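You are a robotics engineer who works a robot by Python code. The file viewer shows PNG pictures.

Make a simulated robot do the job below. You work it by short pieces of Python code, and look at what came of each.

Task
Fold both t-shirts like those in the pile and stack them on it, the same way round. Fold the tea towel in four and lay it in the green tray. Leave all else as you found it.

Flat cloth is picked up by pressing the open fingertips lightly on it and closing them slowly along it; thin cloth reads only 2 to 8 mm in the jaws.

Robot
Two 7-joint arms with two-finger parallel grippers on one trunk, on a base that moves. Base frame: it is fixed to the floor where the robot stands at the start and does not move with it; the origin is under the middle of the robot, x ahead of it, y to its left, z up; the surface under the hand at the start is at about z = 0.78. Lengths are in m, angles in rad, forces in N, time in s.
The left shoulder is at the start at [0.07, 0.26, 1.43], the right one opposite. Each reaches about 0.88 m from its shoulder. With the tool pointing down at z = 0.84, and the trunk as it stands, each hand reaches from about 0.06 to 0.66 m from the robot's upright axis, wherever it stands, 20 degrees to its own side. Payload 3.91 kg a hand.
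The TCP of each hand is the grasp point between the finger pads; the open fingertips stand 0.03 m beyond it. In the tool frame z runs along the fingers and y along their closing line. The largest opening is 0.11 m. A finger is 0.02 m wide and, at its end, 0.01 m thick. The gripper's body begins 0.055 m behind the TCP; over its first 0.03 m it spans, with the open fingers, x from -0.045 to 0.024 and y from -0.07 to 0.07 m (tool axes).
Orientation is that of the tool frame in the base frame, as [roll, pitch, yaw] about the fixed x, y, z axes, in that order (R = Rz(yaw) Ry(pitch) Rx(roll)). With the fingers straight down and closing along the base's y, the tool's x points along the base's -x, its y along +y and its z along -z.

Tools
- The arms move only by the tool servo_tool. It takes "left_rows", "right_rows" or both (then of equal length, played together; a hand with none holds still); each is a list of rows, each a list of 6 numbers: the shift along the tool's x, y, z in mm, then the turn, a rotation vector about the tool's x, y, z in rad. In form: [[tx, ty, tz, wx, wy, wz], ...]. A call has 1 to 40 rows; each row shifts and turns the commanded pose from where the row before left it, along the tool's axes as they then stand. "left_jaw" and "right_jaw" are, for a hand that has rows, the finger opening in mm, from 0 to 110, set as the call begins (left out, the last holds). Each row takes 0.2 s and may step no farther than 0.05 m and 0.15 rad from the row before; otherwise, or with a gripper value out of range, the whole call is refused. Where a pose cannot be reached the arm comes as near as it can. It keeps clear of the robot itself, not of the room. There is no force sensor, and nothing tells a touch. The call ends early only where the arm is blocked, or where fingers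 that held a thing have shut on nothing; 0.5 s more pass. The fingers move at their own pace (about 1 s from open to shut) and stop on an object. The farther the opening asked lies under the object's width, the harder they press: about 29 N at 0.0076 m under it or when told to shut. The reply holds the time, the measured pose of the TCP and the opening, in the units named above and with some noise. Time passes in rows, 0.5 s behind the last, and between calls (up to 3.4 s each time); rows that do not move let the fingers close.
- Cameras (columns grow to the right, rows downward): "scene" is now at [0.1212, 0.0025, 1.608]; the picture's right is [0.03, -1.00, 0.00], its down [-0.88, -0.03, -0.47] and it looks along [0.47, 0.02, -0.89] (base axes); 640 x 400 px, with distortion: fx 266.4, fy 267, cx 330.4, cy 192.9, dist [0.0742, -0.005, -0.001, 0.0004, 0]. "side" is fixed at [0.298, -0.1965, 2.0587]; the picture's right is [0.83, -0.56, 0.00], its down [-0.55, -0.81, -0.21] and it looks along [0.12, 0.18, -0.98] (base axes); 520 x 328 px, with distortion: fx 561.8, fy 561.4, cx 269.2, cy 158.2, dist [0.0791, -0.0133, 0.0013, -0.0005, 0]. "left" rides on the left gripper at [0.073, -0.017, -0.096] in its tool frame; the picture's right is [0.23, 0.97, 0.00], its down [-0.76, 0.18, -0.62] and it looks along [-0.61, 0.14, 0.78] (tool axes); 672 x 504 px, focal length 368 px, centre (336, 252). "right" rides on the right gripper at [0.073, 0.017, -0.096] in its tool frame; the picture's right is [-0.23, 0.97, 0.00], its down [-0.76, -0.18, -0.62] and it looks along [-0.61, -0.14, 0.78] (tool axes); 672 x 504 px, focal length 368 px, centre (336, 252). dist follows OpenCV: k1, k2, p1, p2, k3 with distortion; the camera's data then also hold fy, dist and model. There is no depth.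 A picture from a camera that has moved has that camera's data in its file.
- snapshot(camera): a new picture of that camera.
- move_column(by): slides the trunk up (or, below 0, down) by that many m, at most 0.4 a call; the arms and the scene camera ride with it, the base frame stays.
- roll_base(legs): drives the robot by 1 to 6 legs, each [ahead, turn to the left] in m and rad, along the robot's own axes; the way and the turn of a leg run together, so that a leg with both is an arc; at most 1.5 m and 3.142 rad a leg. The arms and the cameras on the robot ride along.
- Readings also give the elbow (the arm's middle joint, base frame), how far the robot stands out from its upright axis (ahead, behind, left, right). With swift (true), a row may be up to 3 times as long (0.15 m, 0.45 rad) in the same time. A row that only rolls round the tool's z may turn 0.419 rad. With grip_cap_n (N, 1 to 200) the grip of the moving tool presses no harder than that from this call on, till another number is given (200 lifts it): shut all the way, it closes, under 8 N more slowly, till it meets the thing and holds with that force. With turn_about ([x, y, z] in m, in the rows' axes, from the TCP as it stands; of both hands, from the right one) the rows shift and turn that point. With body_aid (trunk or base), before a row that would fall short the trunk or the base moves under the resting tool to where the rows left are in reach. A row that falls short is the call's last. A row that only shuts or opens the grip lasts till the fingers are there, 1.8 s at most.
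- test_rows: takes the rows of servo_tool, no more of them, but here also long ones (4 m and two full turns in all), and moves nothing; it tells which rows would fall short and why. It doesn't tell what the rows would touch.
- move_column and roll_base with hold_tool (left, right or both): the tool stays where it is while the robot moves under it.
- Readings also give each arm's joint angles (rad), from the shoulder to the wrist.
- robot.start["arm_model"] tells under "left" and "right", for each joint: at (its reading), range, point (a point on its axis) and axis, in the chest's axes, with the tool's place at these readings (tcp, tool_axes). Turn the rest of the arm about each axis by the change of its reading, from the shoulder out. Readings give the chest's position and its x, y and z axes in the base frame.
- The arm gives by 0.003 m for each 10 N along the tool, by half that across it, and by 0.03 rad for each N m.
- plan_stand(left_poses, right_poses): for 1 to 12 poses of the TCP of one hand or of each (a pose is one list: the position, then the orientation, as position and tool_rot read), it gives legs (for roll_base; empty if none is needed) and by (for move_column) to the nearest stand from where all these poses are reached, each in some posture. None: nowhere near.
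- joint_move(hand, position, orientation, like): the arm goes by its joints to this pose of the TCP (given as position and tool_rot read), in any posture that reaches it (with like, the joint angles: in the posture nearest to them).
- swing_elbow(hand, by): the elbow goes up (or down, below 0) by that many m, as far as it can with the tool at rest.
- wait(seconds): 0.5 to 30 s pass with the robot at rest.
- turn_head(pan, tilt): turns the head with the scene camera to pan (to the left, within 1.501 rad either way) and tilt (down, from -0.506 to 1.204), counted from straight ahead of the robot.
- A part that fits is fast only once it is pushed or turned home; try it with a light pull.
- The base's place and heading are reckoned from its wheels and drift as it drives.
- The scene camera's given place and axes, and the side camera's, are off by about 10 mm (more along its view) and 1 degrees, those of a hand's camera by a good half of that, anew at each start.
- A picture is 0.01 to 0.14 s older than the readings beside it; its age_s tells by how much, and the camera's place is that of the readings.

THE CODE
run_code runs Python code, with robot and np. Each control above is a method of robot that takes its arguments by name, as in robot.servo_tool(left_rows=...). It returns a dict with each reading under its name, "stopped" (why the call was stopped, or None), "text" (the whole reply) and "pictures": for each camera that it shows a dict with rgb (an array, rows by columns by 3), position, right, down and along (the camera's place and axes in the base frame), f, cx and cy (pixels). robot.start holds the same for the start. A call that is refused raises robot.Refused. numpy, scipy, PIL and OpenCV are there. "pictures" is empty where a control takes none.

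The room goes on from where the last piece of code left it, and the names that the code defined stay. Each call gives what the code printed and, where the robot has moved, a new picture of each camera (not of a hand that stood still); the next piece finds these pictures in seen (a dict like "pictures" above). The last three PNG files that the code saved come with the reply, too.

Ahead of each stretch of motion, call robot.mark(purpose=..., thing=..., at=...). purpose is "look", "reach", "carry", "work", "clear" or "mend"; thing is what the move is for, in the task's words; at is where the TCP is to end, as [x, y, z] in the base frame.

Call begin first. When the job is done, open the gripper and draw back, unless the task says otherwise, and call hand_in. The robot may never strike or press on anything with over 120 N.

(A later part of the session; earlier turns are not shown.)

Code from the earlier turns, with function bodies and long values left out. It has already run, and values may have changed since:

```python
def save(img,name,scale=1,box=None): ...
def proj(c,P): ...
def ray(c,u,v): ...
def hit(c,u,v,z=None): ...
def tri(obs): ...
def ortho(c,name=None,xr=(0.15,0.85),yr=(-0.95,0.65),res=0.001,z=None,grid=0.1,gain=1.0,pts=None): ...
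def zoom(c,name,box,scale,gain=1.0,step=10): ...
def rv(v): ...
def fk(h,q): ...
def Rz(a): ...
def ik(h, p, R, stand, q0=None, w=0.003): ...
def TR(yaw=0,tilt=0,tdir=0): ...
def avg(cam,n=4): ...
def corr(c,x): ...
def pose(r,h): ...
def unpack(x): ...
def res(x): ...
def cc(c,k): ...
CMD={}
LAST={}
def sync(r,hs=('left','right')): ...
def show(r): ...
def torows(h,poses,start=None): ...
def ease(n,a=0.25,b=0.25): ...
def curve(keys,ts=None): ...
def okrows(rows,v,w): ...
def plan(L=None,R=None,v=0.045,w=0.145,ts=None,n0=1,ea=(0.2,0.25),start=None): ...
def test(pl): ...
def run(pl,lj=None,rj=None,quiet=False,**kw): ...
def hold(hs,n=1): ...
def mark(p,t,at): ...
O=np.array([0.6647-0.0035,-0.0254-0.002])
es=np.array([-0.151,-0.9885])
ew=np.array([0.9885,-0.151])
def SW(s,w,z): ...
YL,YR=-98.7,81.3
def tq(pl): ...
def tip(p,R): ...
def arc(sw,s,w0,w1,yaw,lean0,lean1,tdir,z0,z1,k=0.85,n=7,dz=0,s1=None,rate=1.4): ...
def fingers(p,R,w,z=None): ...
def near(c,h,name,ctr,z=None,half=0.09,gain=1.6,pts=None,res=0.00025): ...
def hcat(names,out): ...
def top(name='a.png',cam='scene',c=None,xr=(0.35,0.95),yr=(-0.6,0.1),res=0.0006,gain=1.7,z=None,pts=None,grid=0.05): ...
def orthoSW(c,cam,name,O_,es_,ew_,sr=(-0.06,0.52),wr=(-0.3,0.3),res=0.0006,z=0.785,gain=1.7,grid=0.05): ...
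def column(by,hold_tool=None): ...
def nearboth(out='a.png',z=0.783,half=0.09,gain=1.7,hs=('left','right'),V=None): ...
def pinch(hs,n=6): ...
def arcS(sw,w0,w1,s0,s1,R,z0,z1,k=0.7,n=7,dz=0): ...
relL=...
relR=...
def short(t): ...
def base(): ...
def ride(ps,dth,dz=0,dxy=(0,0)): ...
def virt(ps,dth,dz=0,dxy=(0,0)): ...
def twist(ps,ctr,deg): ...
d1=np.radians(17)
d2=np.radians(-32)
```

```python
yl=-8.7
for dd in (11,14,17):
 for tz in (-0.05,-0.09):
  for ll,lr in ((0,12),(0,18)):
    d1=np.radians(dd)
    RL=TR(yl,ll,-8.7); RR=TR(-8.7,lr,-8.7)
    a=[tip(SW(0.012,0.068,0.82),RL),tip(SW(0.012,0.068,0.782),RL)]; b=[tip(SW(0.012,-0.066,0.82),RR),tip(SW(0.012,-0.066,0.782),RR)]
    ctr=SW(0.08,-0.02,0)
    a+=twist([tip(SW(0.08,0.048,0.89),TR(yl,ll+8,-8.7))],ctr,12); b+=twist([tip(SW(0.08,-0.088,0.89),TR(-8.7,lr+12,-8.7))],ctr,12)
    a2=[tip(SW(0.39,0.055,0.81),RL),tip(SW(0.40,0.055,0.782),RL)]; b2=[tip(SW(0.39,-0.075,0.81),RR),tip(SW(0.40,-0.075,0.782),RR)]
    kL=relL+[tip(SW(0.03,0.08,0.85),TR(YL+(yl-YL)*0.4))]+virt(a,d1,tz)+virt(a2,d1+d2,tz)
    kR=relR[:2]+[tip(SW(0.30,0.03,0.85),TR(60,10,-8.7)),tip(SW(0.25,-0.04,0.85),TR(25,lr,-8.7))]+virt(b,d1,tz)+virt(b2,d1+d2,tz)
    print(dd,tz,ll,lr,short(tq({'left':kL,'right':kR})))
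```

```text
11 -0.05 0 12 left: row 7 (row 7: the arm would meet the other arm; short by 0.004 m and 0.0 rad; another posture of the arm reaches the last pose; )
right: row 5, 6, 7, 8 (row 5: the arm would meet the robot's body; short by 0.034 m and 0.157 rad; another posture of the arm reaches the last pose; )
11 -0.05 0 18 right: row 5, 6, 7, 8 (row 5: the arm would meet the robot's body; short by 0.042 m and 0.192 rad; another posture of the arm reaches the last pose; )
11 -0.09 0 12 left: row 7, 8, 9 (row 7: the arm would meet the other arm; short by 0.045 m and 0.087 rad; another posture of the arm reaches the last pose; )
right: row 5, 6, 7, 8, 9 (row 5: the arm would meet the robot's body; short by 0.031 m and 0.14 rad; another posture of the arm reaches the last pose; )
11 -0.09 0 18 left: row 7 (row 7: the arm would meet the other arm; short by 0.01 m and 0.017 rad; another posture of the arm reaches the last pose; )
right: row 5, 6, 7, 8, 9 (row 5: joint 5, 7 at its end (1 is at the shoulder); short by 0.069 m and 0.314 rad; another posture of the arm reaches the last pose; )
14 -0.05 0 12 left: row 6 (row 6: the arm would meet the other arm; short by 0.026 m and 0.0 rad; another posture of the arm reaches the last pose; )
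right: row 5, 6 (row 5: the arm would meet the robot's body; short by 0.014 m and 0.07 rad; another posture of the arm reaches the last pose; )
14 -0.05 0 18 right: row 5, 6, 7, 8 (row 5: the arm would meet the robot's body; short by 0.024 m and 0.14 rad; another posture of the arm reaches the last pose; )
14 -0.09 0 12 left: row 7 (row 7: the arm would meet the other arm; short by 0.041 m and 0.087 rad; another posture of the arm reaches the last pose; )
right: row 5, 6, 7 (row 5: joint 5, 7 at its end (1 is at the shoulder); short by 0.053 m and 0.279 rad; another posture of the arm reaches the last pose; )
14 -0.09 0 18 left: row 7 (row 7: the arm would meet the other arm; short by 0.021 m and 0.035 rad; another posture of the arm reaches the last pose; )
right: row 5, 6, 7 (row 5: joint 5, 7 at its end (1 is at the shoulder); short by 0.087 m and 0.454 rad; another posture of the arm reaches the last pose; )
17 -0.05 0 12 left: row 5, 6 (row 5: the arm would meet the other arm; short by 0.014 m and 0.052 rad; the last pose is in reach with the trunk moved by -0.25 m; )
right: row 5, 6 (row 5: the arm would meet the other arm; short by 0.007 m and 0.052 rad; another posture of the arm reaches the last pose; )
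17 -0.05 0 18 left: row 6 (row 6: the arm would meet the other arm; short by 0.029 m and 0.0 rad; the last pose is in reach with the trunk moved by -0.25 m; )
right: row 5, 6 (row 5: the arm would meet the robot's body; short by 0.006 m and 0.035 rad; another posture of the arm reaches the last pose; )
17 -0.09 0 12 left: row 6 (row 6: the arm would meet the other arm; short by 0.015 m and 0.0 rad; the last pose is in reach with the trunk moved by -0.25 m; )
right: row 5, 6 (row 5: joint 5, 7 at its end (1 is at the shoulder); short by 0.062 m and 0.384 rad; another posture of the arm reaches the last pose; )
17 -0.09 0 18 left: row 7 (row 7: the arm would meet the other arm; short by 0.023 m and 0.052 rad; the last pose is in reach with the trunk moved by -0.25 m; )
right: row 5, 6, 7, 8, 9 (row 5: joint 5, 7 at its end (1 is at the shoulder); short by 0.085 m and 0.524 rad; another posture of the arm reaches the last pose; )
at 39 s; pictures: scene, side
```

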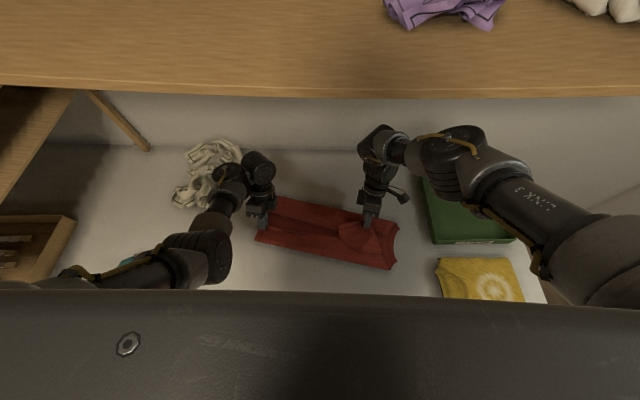

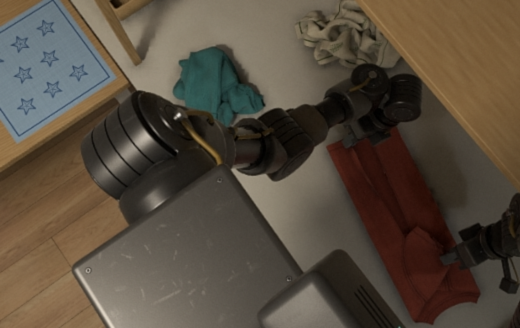

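```python
for tz in (0,-0.05):
  for yr,lr in ((36,25),(36,35),(25,30)):
    RL=TR(-8.7); RR=TR(yr,lr,yr)
    a=[tip(SW(0.012,0.068,0.82),RL),tip(SW(0.012,0.068,0.782),RL)]; b=[tip(SW(0.014,-0.066,0.82),RR),tip(SW(0.014,-0.066,0.786),RR)]
    a+=[tip(SW(0.06,0.058,0.87),TR(-8.7,10,-50)),tip(SW(0.13,0.055,0.90),TR(-8.7,15,-50))]; b+=[tip(SW(0.065,-0.075,0.87),TR(yr,lr+8,yr+10)),tip(SW(0.16,-0.08,0.90),TR(yr-10,lr+8,yr+10))]
    kL=relL+[tip(SW(0.03,0.08,0.85),TR(-60))]+virt(a,0,tz)
    kR=relR[:2]+[tip(SW(0.30,0.03,0.85),TR(60,10,-8.7)),tip(SW(0.2,-0.04,0.84),TR(45,25,20))]+virt(b,0,tz)
    print(tz,yr,lr,short(tq({'left':kL,'right':kR})))
    q,e,pts_=ik('right',*kR[5],(0.1977,-0.253,0.024,1.43)); print('   ',np.round(q,2),round(e,4),pts_[3])
```

```text
0 36 25 right: row 5, 6 (row 5: the arm would meet the robot's body; short by 0.031 m and 0.035 rad; another posture of the arm reaches the last pose; )
    [ 0.36 -0.37 -1.22  0.76  0.08 -0.88  0.61] 0.0004 [ 0.4005 -0.3439  1.1138]
0 36 35 right: row 5, 6 (row 5: the arm would meet the robot's body; short by 0.014 m and 0.017 rad; another posture of the arm reaches the last pose; )
    [ 0.24 -0.35 -1.17  0.81  0.32 -0.68  0.34] 0.0002 [ 0.3628 -0.3532  1.0966]
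0 25 30 right: row 5, 6 (row 5: the arm would meet the robot's body; short by 0.04 m and 0.087 rad; another posture of the arm reaches the last pose; )
    [ 0.41 -0.37 -1.48  0.74  0.14 -0.89  1.  ] 0.001 [ 0.409  -0.342   1.1184]
-0.05 36 25 left: row 7 (row 7: the arm would meet the robot's body; short by 0.017 m and 0.035 rad; another posture of the arm reaches the last pose; )
right: row 5 (row 5: the arm would meet the robot's body; short by 0.018 m and 0.017 rad; another posture of the arm reaches the last pose; )
    [ 0.3  -0.33 -1.16  1.03  0.2  -1.07  0.41] 0.0001 [ 0.3857 -0.3583  1.1012]
-0.05 36 35 every row is in reach
    [ 0.25 -0.27 -1.24  1.08  0.36 -0.9   0.35] 0.0001 [ 0.3691 -0.3783  1.0875]
-0.05 25 30 left: row 7 (row 7: the arm would meet the robot's body; short by 0.017 m and 0.035 rad; another posture of the arm reaches the last pose; )
right: row 5 (row 5: the arm would meet the robot's body; short by 0.025 m and 0.052 rad; another posture of the arm reaches the last pose; )
    [ 0.31 -0.34 -1.31  0.98  0.41 -1.04  0.56] 0.0001 [ 0.3826 -0.3528  1.1027]
at 39 s; pictures: scene, side
```

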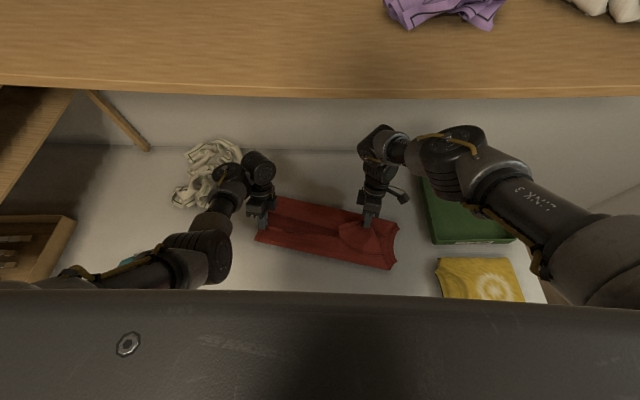

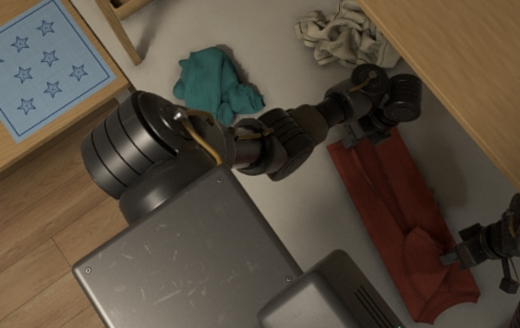

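```python
def low(p,R):
    """pose whose lowest fingertip edge (lean about the closing line) is at p"""
    sg=0 if abs(R[2,0])<0.03 else -np.sign(R[2,0])
    return (np.array(p,float)-R@np.array([0.01*sg,0,0.03]),R)
RL=TR(-8.7); RR=TR(38,35,38)
gL=low(SW(0.011,0.071,0.7805),RL); gR=low(SW(0.011,-0.069,0.7805),RR)
up=lambda g,d:(g[0]+[0,0,d],g[1])
kL=relL[1:]+[tip(SW(0.02,0.06,0.86),TR(-55)),up(gL,0.095)]
kR=[relR[1],tip(SW(0.30,0.04,0.85),TR(62,8,-8.7)),tip(SW(0.18,-0.04,0.865),TR(45,27,22)),up(gR,0.095)]
kL=[relL[1],tip(SW(0.016,0.03,0.84),TR(-85,-6,-8.7)),tip(SW(0.015,0.06,0.865),TR(-45)),up(gL,0.095)]
p1=plan(L=kL,R=kR,start={'left':relL[0],'right':relR[0]},ts=[0,0.15,0.38,0.68,1])
pl_={'left':[CMD['left'],relL[0],relL[0]]+p1['left'],'right':[CMD['right'],relR[0],relR[0]]+p1['right']}
t=tq({'left':pl_['left']+[up(gL,0.06)],'right':pl_['right']+[up(gR,0.06)]}); print(len(pl_['left']),short(t))
if t.startswith('every'):
    mark('clear','red t-shirt',relR[1][0])
    run({h:o[:6] for h,o in pl_.items()},lj=30,rj=32,grip_cap_n=200,quiet=True)
    mark('reach','red t-shirt',gR[0])
    r=run({h:o[6:] for h,o in pl_.items()})
    if not r['stopped']: r=column(-0.06)
```

```text
24 every row is in reach
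t 45.4 stopped None base [0.1977, -0.253, 0.024] chest z 1.4288
  left [ 0.73   -0.0487  0.9048] w 0.0299 err [ 0.3  0.3 -0.7] [-0.004  0.001 -0.004] elbow [0.422, -0.013, 1.085] q [ 0.35 -0.06 -0.07  1.34 -0.22 -1.7   0.12]
  right [ 0.5853 -0.0334  0.9051] w 0.0321 err [ 1.1  0.  -0.7] [-0.001 -0.001 -0.001] elbow [0.54, -0.365, 1.202] q [ 0.9  -0.3  -1.94  1.2  -0.55 -0.93  2.  ]
t 46.8 stopped None base [0.1977, -0.253, 0.024] chest z 1.3692
  left [ 0.73   -0.0485  0.8462] w 0.0299 err [0.3 0.5 0.7] [-0.004  0.001 -0.004] elbow [0.422, -0.013, 1.026] q [ 0.35 -0.06 -0.07  1.35 -0.19 -1.71  0.1 ]
  right [ 0.585  -0.0332  0.8454] w 0.0321 err [ 0.8  0.2 -0.4] [-0.001 -0.001 -0.001] elbow [0.54, -0.365, 1.142] q [ 0.9  -0.3  -1.94  1.2  -0.54 -0.93  2.  ]
at 47 s; pictures: scene, right, left, side
```

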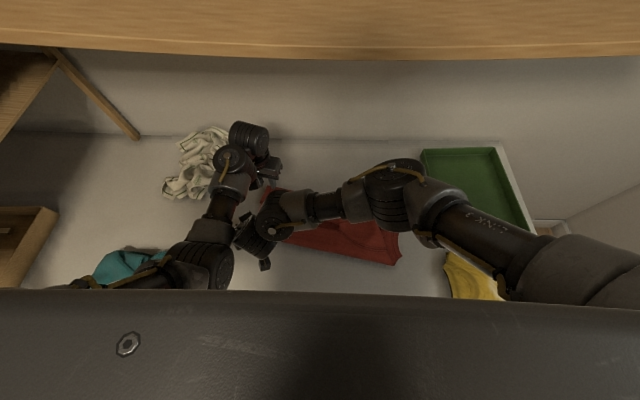

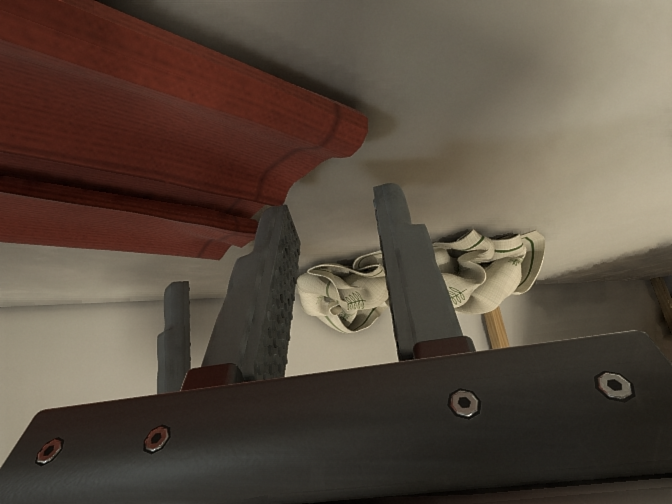

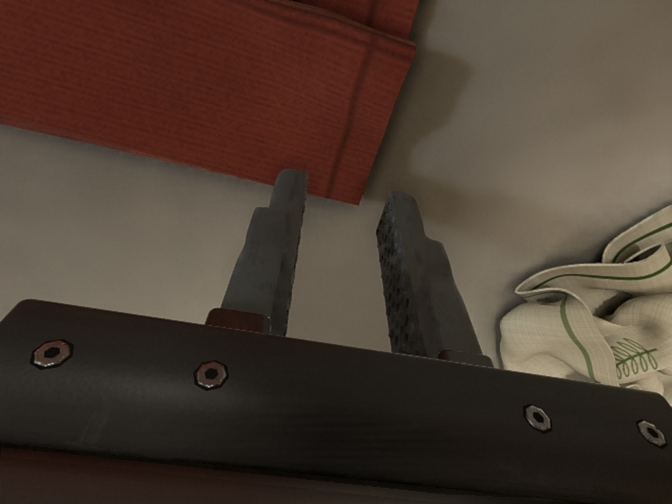

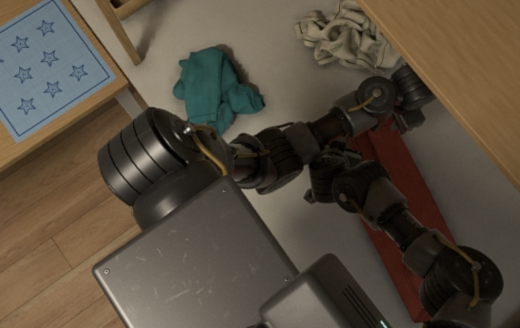

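```python
nearboth(z=0.787)
print(hit(cc(seen['right'],'right'),368,118,0.782),hit(cc(seen['right'],'right'),365,135,0.787))
def toSW(p): d=np.array(p[:2])-O; return np.array([d@es,d@ew])
print(toSW(hit(cc(seen['right'],'right'),368,120,0.783)),toSW(hit(cc(seen['left'],'left'),359,205,0.787)),toSW(hit(cc(seen['left'],'left'),417,44,0.788)))
d2=np.radians(-24)
a=[gL,tip(SW(0.05,0.062,0.86),TR(-8.7,8,-30)),tip(SW(0.11,0.05,0.895),TR(0,15,-30))]; b=[gR,tip(SW(0.06,-0.075,0.86),TR(38,40,40)),tip(SW(0.135,-0.085,0.895),TR(36,42,40))]
ra=ride(a[-1:],d2); rb=ride(b[-1:],d2); print(toSW(ra[0][0]+0.03*ra[0][1][:,2]),toSW(rb[0][0]+0.03*rb[0][1][:,2]))
a2=[tip(SW(0.36,0.06,0.86),TR(-12,5,-30)),tip(SW(0.39,0.055,0.805),TR(-8.7))]; b2=[tip(SW(0.36,-0.075,0.86),TR(5,35,30)),tip(SW(0.39,-0.075,0.805),TR(0,25,20))]
print(short(tq({'left':a+virt(a2,d2),'right':b+virt(b2,d2)})))
```

```text
[ 0.5859 -0.0074  0.782 ] [ 0.5905 -0.0069  0.787 ]
[-0.0082 -0.0774] [-0.0011  0.088 ] [-0.0038  0.0174]
[0.3186 0.0834] [ 0.2866 -0.05  ]
left: row 5 (row 5: the arm would meet the robot's body; short by 0.042 m and 0.07 rad; another posture of the arm reaches the last pose; )
at 47 s; pictures: scene, side, a.png
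```

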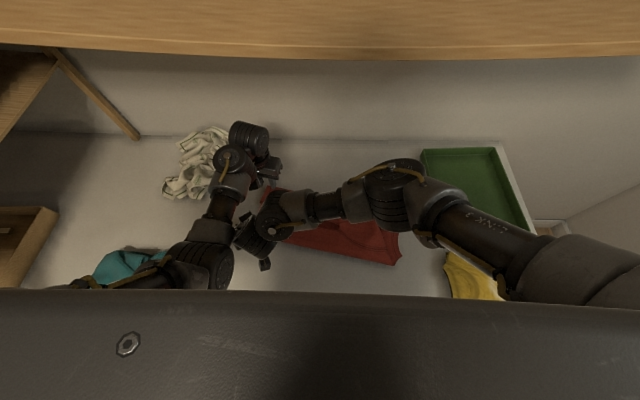

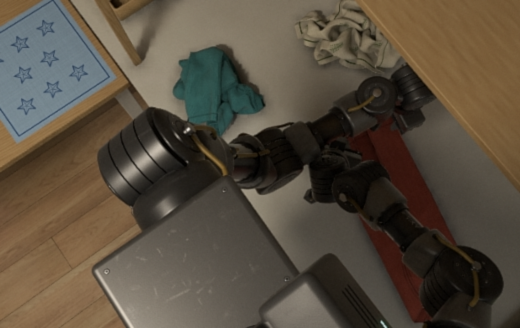

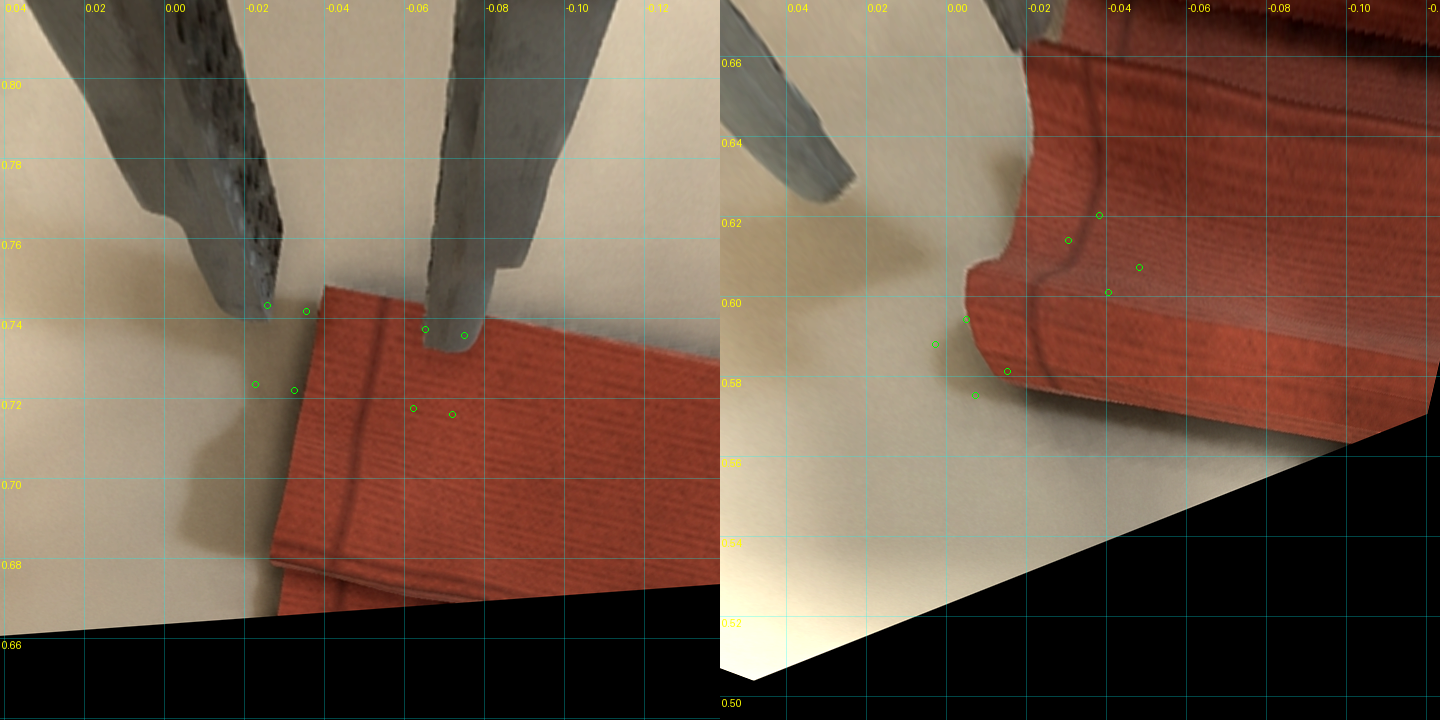

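```python
gL=low(SW(0.011,0.071,0.7808),RL); gR=low(SW(0.009,-0.071,0.7805),RR)
mark('reach','red t-shirt',gR[0])
pl_=plan(L=[gL],R=[gR],n0=4,ea=(0.1,0.7))
r=run(pl_)
mark('work','red t-shirt',gR[0])
if not r['stopped']: r=pinch(['left','right'])
```

```text
t 47.6 stopped None base [0.1977, -0.253, 0.024] chest z 1.3692
  left [ 0.7302 -0.0486  0.8212] w 0.0299 err [ 0.5  0.4 10.4] [-0.004  0.001 -0.004] elbow [0.423, -0.009, 1.026] q [ 0.35 -0.05 -0.09  1.26 -0.18 -1.62  0.11]
  right [ 0.5843 -0.0328  0.8263] w 0.0321 err [ 1.7 -1.7 15.5] [-0.001 -0.001 -0.001] elbow [0.531, -0.361, 1.136] q [ 0.88 -0.32 -1.98  1.14 -0.48 -0.89  1.96]
slow [0.0026, 0.002]
t 51.5 stopped None base [0.1977, -0.253, 0.024] chest z 1.3692
  left [ 0.7302 -0.048   0.8209] w 0.002 err [ 0.5  1.  10.1] [0.002 0.004 0.005] elbow [0.423, -0.008, 1.026] q [ 0.36 -0.04 -0.1   1.26 -0.18 -1.63  0.12]
  right [ 0.5844 -0.0325  0.8268] w 0.0019 err [ 1.8 -1.4 16. ] [-0.002  0.001 -0.001] elbow [0.531, -0.361, 1.136] q [ 0.88 -0.32 -1.98  1.14 -0.48 -0.89  1.96]
at 52 s; pictures: scene, right, left, side
```

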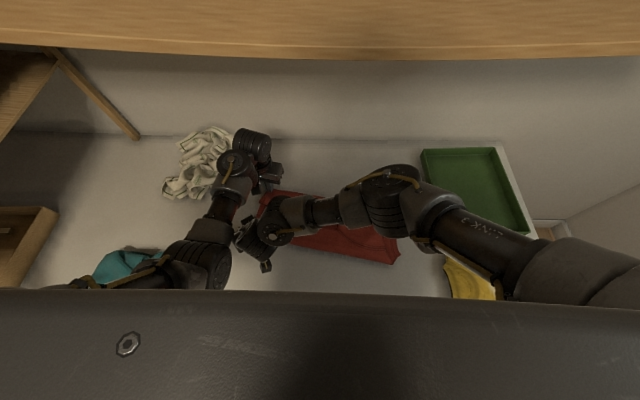

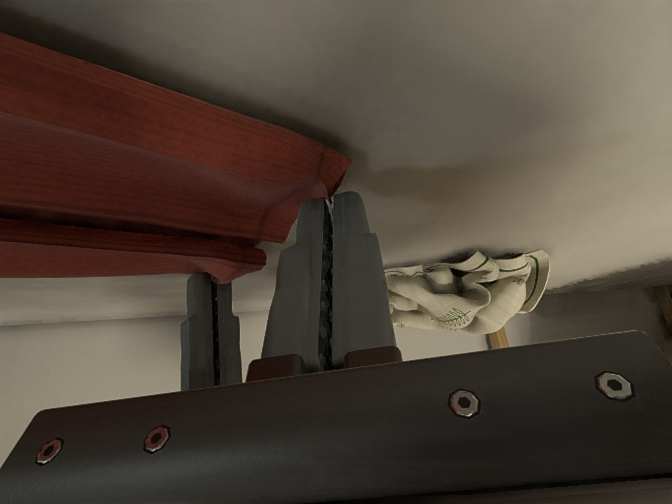

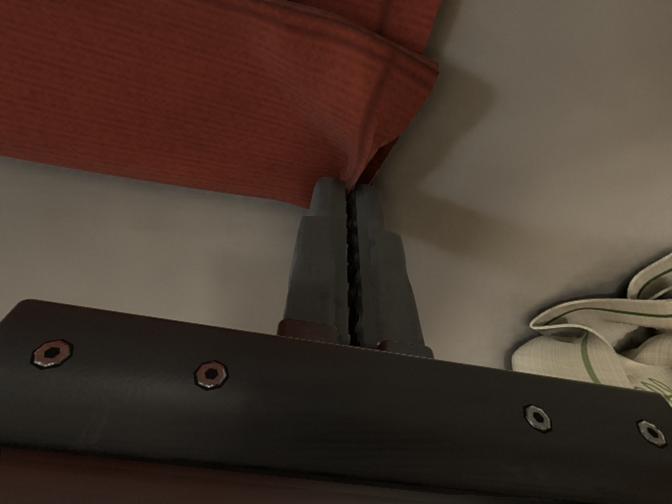

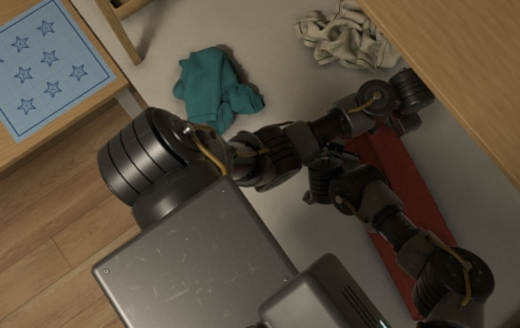

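```python
print(r['text'][:400])
sync(r)
for k,v in CMD.items(): print(k,v[0])
CMD['left']=(CMD['left'][0],RL); CMD['right']=(CMD['right'][0],RR)
pl_=plan(L=[gL],R=[gR],n0=3,ea=(0.1,0.7)); print(tq(pl_))
print(tq({'left':[up(gL,0.02)],'right':[up(gR,0.02)]}))
print(tq({'left':[up(gL,0.03)],'right':[up(gR,0.03)]}))
```

```text
clock: 51.5
left_position: [0.7302, -0.048, 0.8209]
left_tool_rot: [3.14, -0.004, 2.995]
left_grip_width: 0.002
left_joint angles: [0.356, -0.044, -0.098, 1.264, -0.178, -1.627, 0.119]
left_elbow: [0.423, -0.008, 1.026]
right_position: [0.5844, -0.0325, 0.8268]
right_tool_rot: [-3.14, 0.609, -2.478]
right_grip_width: 0.0019
right_joint angles: [0.878, -0.319, -1.977, 1.136, -0.478, -0.89, 1.958]
r
left [ 0.7302 -0.048   0.8209]
right [ 0.5844 -0.0325  0.8268]
right hand would fall short: row 1, 2 (row 1: the arm would meet the robot's body; short by 0.008 m and 0.0 rad; the last pose is in reach with the trunk moved by -0.7 m; with body_aid the robot looks for a place from which the rows are in reach)
every row is in reach
every row is in reach
at 52 s; pictures: scene, side
```

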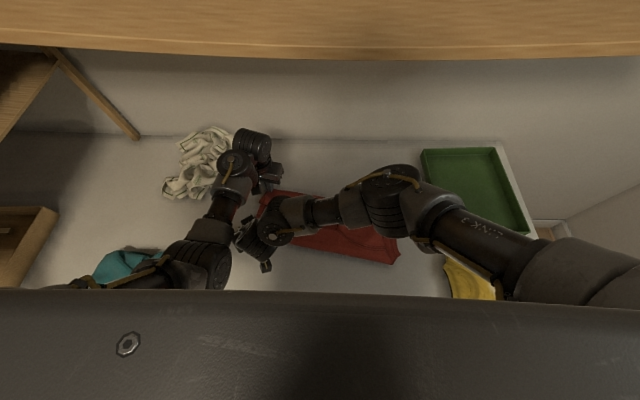

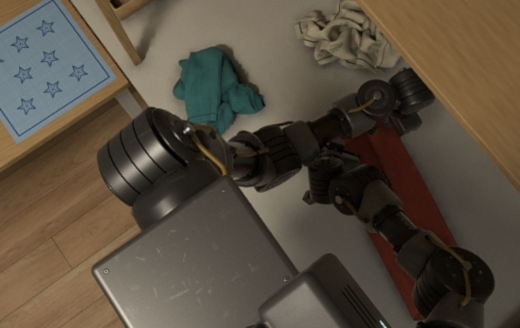

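```python
def run(pl,lj=None,rj=None,quiet=False,check=True,**kw):
    n=len(next(iter(pl.values())))
    if check and n<=40 and any(np.abs(np.array(torows(h,o))).max()>0 for h,o in pl.items()):
        t=tq(pl)
        if not t.startswith('every'): raise RuntimeError('not run: '+t)
    for i in range(0,n,40):
        a={h+'_rows':torows(h,o[i:i+40]) for h,o in pl.items()}
        if lj is not None and 'left' in pl: a['left_jaw']=lj
        if rj is not None and 'right' in pl: a['right_jaw']=rj
        r=robot.servo_tool(**a,**kw)
        for h,o in pl.items(): e=o[i:i+40][-1]; CMD[h]=(np.array(e[0],float),e[1])
        if r['stopped'] or 'short' in r['text']:
            print('STOPPED',r['text']); show(r); sync(r,list(pl)); raise RuntimeError('stopped')
    if quiet: LAST.update(r)
    else: show(r)
    return r
mark('mend','red t-shirt',up(gR,0.022)[0])
pl_={'left':[CMD['left'],CMD['left'],up(gL,0.016),up(gL,0.022)],'right':[CMD['right'],CMD['right'],up(gR,0.019),up(gR,0.022)]}
r=run(pl_,lj=32,rj=34,grip_cap_n=200)
nearboth(z=0.787)
```

```text
t 53.3 stopped None base [0.1977, -0.253, 0.024] chest z 1.3692
  left [ 0.729  -0.0499  0.8331] w 0.0321 err [-0.7 -0.9  0.3] [0.002 0.002 0.003] elbow [0.422, -0.01, 1.0249] q [ 0.35 -0.05 -0.09  1.31 -0.18 -1.67  0.12]
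  right [ 0.5825 -0.0311  0.833 ] w 0.0338 err [-0.1  0.   0.2] [-0.002  0.001 -0.001] elbow [0.532, -0.361, 1.137] q [ 0.88 -0.32 -1.96  1.16 -0.5  -0.91  1.96]
at 53 s; pictures: scene, right, left, side, a.png
```

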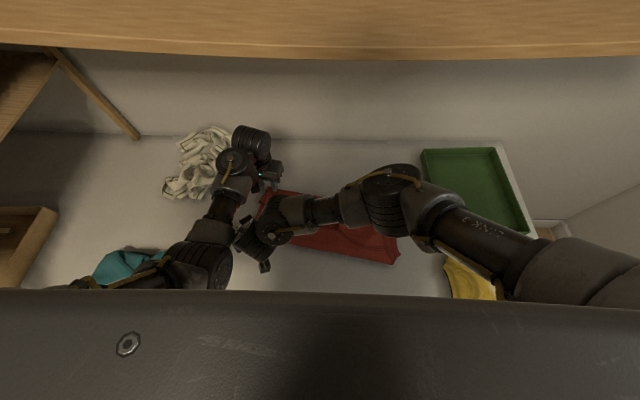

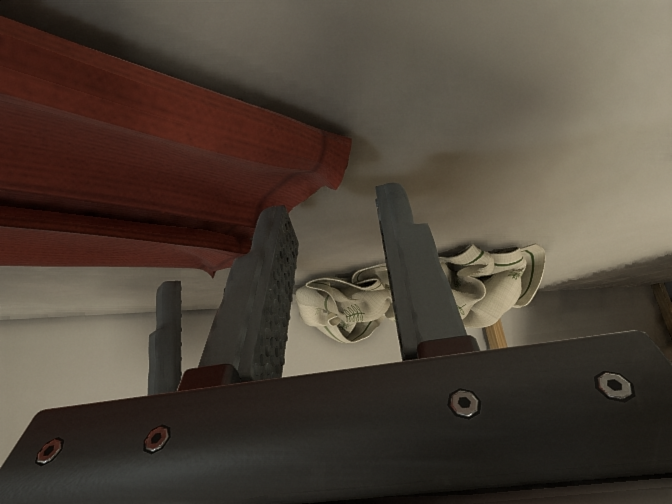

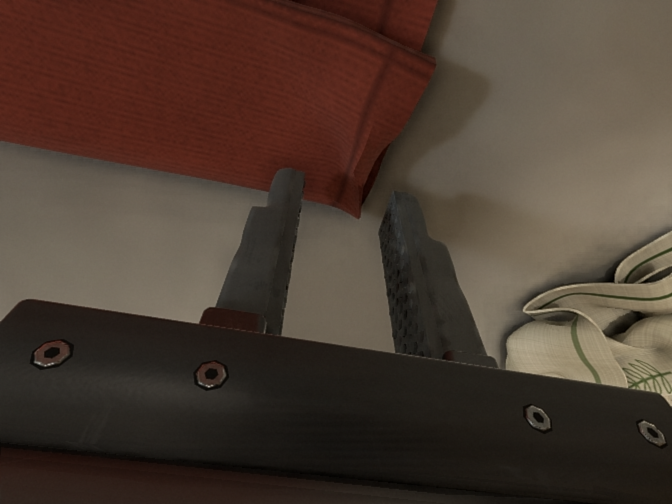

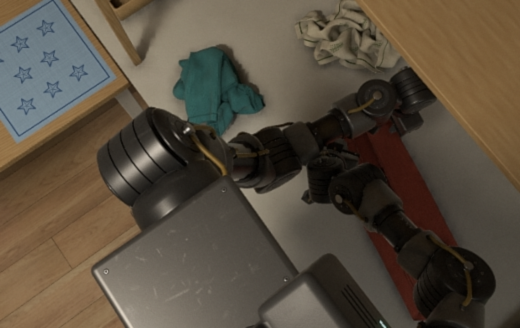

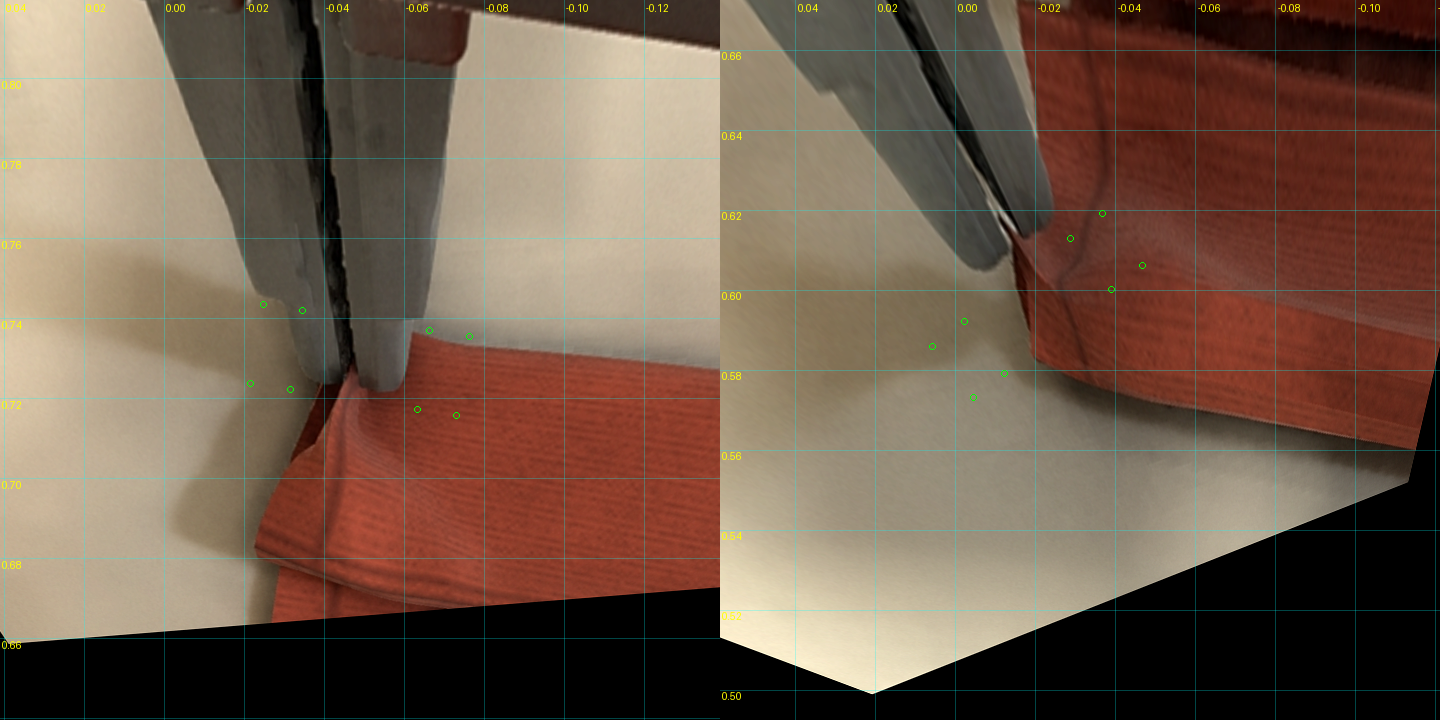

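```python
def snap(k): return robot.snapshot(camera=k)['pictures'][k]
def nearboth(out='a.png',z=0.783,half=0.09,gain=1.7,hs=('left','right'),V=None):
    ns=[]
    for h in hs:
        near(V[h] if V else snap(h),h,'t_%s.png'%h,CMD[h][0],z=z,half=half,gain=gain,pts=fingers(*CMD[h],LAST[h+'_grip_width']),res=half/360); ns.append('t_%s.png'%h)
    hcat(ns,out)
mark('reach','red t-shirt',gR[0])
r=column(-0.022)
nearboth(z=0.785)
```

```text
t 54.2 stopped None base [0.1977, -0.253, 0.024] chest z 1.3467
  left [ 0.7297 -0.0498  0.8137] w 0.032 err [-0.  -0.8  2.9] [-0.     0.     0.003] elbow [0.422, -0.011, 1.003] q [ 0.35 -0.05 -0.1   1.31 -0.12 -1.67  0.06]
  right [ 0.5819 -0.0307  0.8131] w 0.0338 err [-0.7  0.4  2.3] [-0.002 -0.005 -0.002] elbow [0.532, -0.362, 1.113] q [ 0.88 -0.31 -1.95  1.16 -0.5  -0.92  1.95]
at 54 s; pictures: scene, right, left, side, a.png
```

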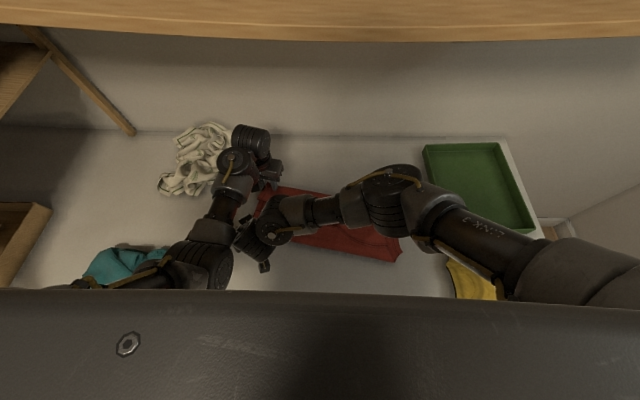

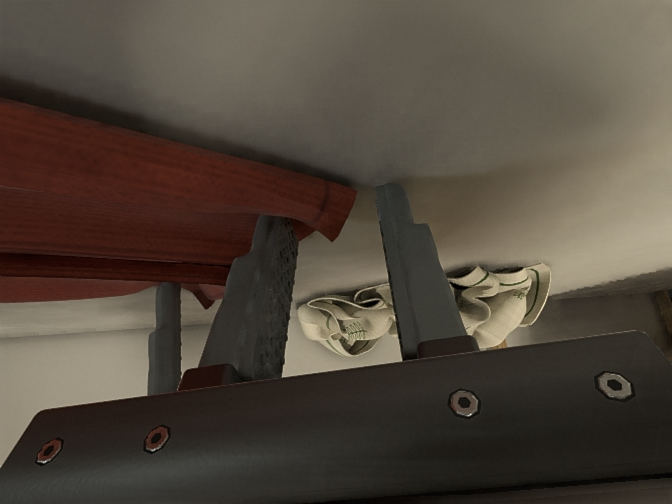

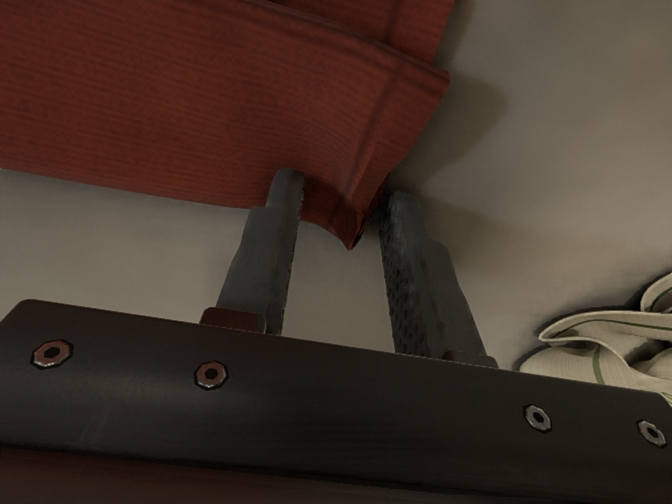

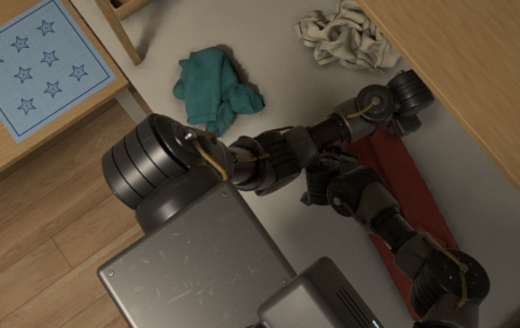

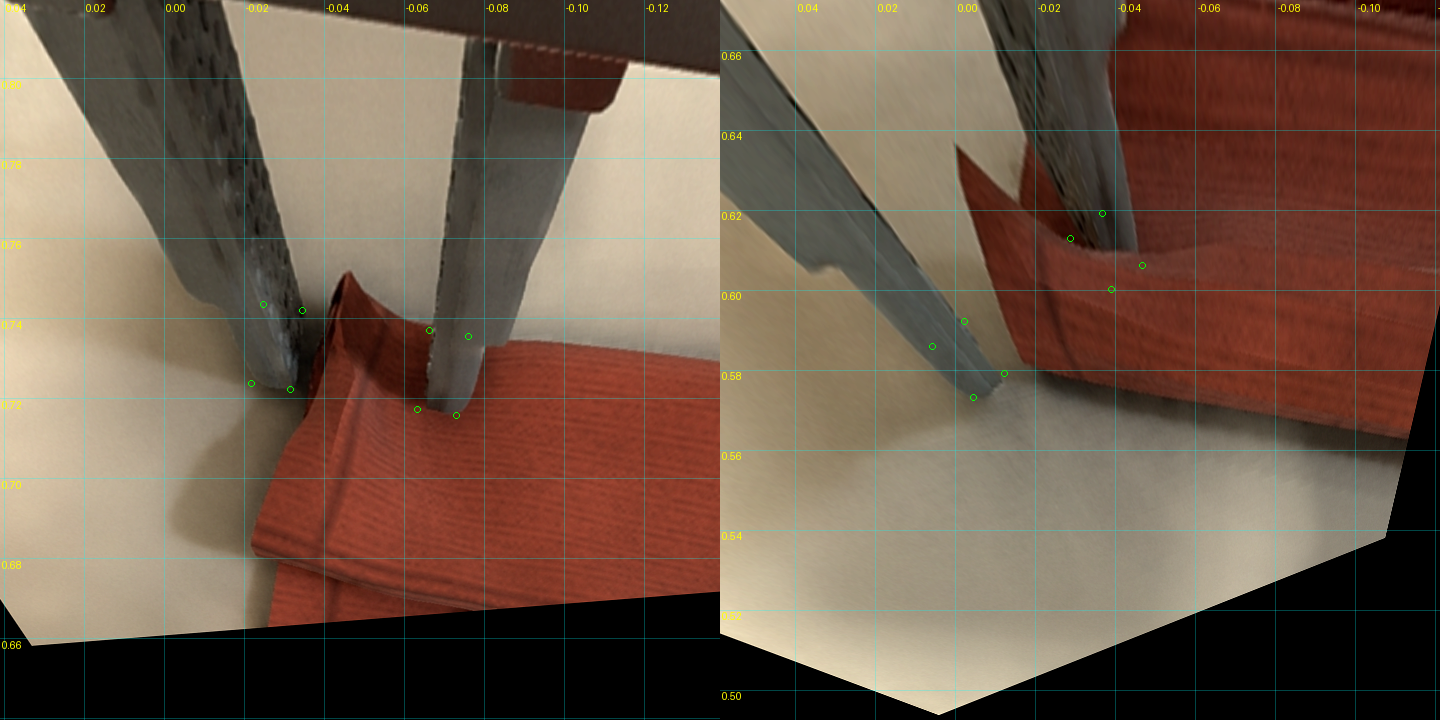

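```python
mark('work','red t-shirt',gR[0])
r=pinch(['left','right'])
orthoSW(avg('scene',2),'scene','b.png',O,es,ew,gain=2,wr=(-0.2,0.15),res=0.0005)
```

```text
slow [0.0037, 0.0043]
t 58.3 stopped None base [0.1977, -0.253, 0.024] chest z 1.3466
  left [ 0.7293 -0.0501  0.8139] w 0.0032 err [-0.4 -1.1  3.1] [-0.001 -0.002 -0.002] elbow [0.421, -0.011, 1.003] q [ 0.35 -0.05 -0.1   1.32 -0.12 -1.67  0.06]
  right [ 0.5823 -0.0316  0.813 ] w 0.0037 err [-0.3 -0.5  2.2] [ 0.001 -0.008 -0.002] elbow [0.532, -0.363, 1.112] q [ 0.87 -0.31 -1.95  1.16 -0.49 -0.92  1.94]
at 58 s; pictures: scene, right, left, side, b.png
```

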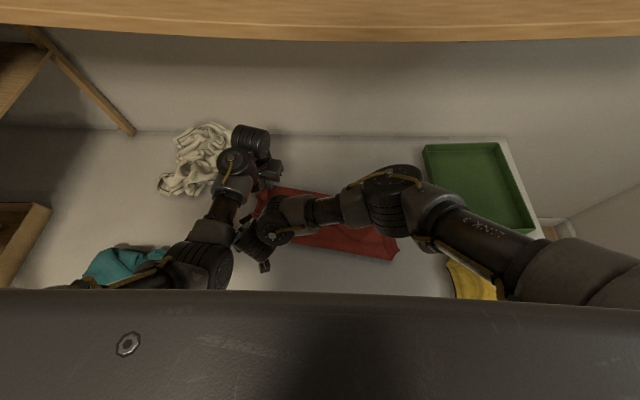

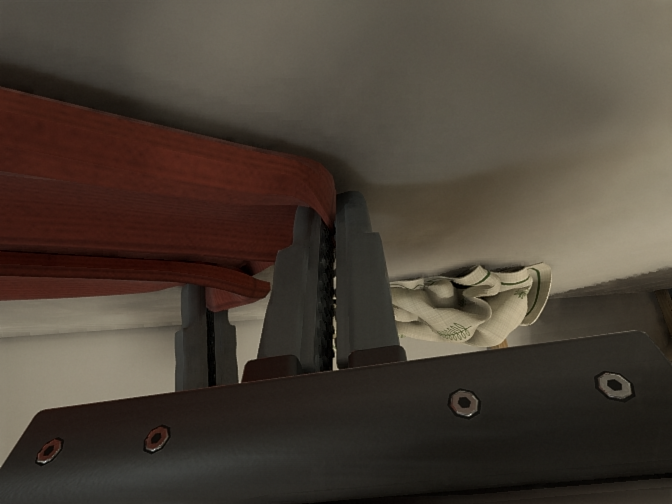

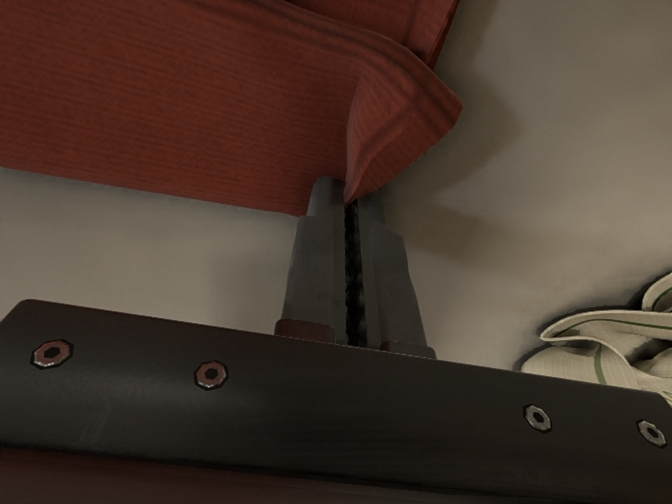

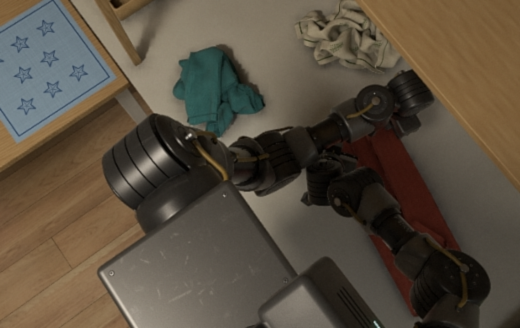

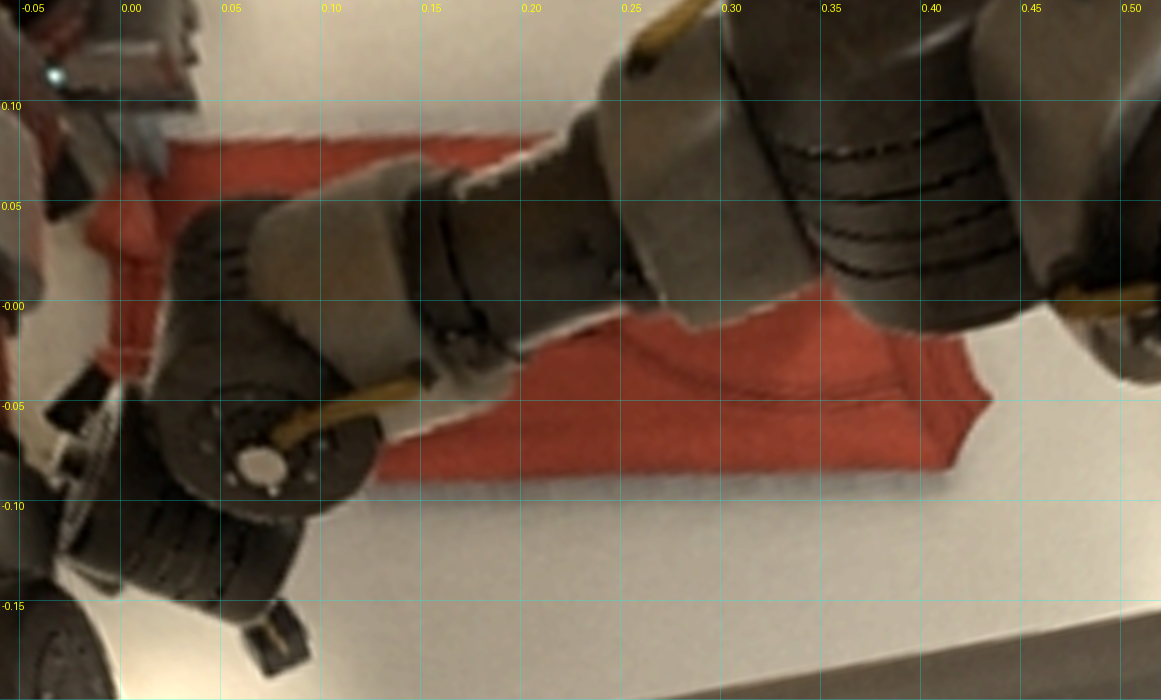

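```python
def seq(pls):
    out={}
    for p_ in pls:
        for h,o in p_.items(): out.setdefault(h,[]).extend(o)
    return out
def thin(pl,k=2): return {h:o[k-1::k]+([o[-1]] if len(o)%k else []) for h,o in pl.items()}
best=None
for dd in (-24,-28):
  d2=np.radians(dd)
  a=[tip(SW(0.045,0.062,0.85),TR(-8.7,10,-20)),tip(SW(0.10,0.052,0.895),TR(0,22,-15))]; b=[tip(SW(0.05,-0.075,0.85),TR(38,42,38)),tip(SW(0.125,-0.082,0.895),TR(36,46,36))]
  s1=plan(L=a,R=b,v=0.035,ts=[0,0.5,1])
  ra=ride(a[-1:],d2)[0]; rb=ride(b[-1:],d2)[0]; print(toSW(ra[0]+0.03*ra[1][:,2]),toSW(rb[0]+0.03*rb[1][:,2]))
  a2=[tip(SW(0.37,0.071,0.86),TR(-14,14,-30)),tip(SW(0.398,0.069,0.808),TR(-8.7,3,-8.7))]; b2=[tip(SW(0.365,-0.066,0.86),TR(8,40,20)),tip(SW(0.398,-0.068,0.808),TR(0,28,25))]
  s2=plan(L=a2,R=b2,v=0.03,ts=[0,0.55,1],start={'left':ra,'right':rb})
  print(dd,len(s1['left']),len(s2['left']),short(tq(seq([s1,{h:virt(o,d2) for h,o in s2.items()}]))))
```

```text
[0.3103 0.0893] [ 0.2787 -0.0432]
-24 7 8 left: row 14 (row 14: the arm would meet the robot's body; short by 0.016 m and 0.052 rad; another posture of the arm reaches the last pose; )
[0.3461 0.0869] [ 0.3053 -0.0432]
-28 7 7 every row is in reach
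at 58 s; pictures: scene, side
```

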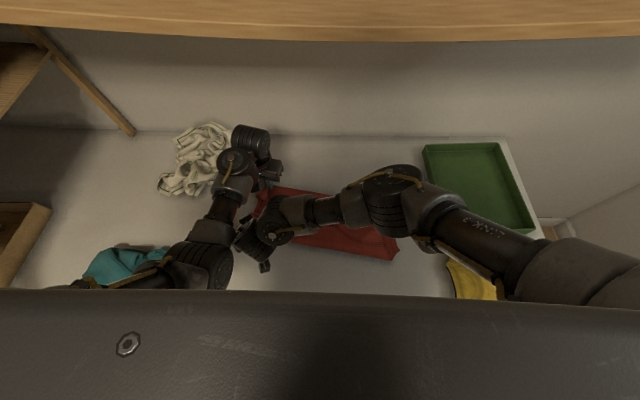

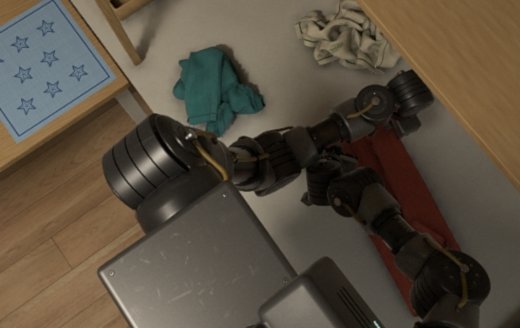

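```python
def roll(legs,hold_tool=None):
    b0=base()
    r=robot.roll_base(legs=[[float(a),float(b)] for a,b in legs],**({'hold_tool':hold_tool} if hold_tool else {}))
    if r['stopped']: print(r['text'])
    sync(r); show(r); return r
a=[tip(SW(0.045,0.06,0.848),TR(-8.7,10,-20)),tip(SW(0.095,0.046,0.889),TR(0,22,-15))]; b=[tip(SW(0.05,-0.078,0.848),TR(38,42,38)),tip(SW(0.125,-0.088,0.889),TR(36,46,36))]
mark('work','red t-shirt',SW(0.398,-0.068,0.835))
r=run(plan(L=a,R=b,v=0.035,ts=[0,0.5,1]))
r=roll([[0,np.radians(-28)]])
for h in CMD: print(toSW(CMD[h][0]+0.03*CMD[h][1][:,2]))
orthoSW(avg('scene',2),'scene','b.png',O,es,ew,gain=2,wr=(-0.2,0.15),res=0.0005)
```

```text
t 60.3 stopped None base [0.1977, -0.253, 0.024] chest z 1.3472
  left [ 0.6807 -0.1261  0.9169] w 0.0031 err [-0.8 -0.8  0.1] [-0.002  0.002  0.   ] elbow [0.339, -0.018, 0.976] q [ 0.12 -0.05 -0.3   1.92 -0.14 -1.67  0.42]
  right [ 0.5378 -0.1502  0.9099] w 0.0037 err [-0.1  0.2  0.1] [-0.006  0.002 -0.001] elbow [0.583, -0.476, 1.131] q [ 1.   -0.   -2.01  1.93 -0.46 -1.42  2.1 ]
t 62.3 stopped None base [0.1965, -0.2514, -0.492] chest z 1.3472
  left [ 0.6818 -0.3778  0.9166] w 0.0031 err [0. 0. 0.] [0. 0. 0.] elbow [0.436, -0.117, 0.976] q [ 0.13 -0.05 -0.3   1.92 -0.14 -1.67  0.42]
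  right [ 0.5446 -0.3284  0.9095] w 0.0037 err [0. 0. 0.] [0. 0. 0.] elbow [0.424, -0.636, 1.129] q [ 0.99 -0.   -2.01  1.93 -0.46 -1.42  2.09]
[0.3499 0.0823]
[ 0.3096 -0.0491]
at 62 s; pictures: scene, right, left, side, b.png
```

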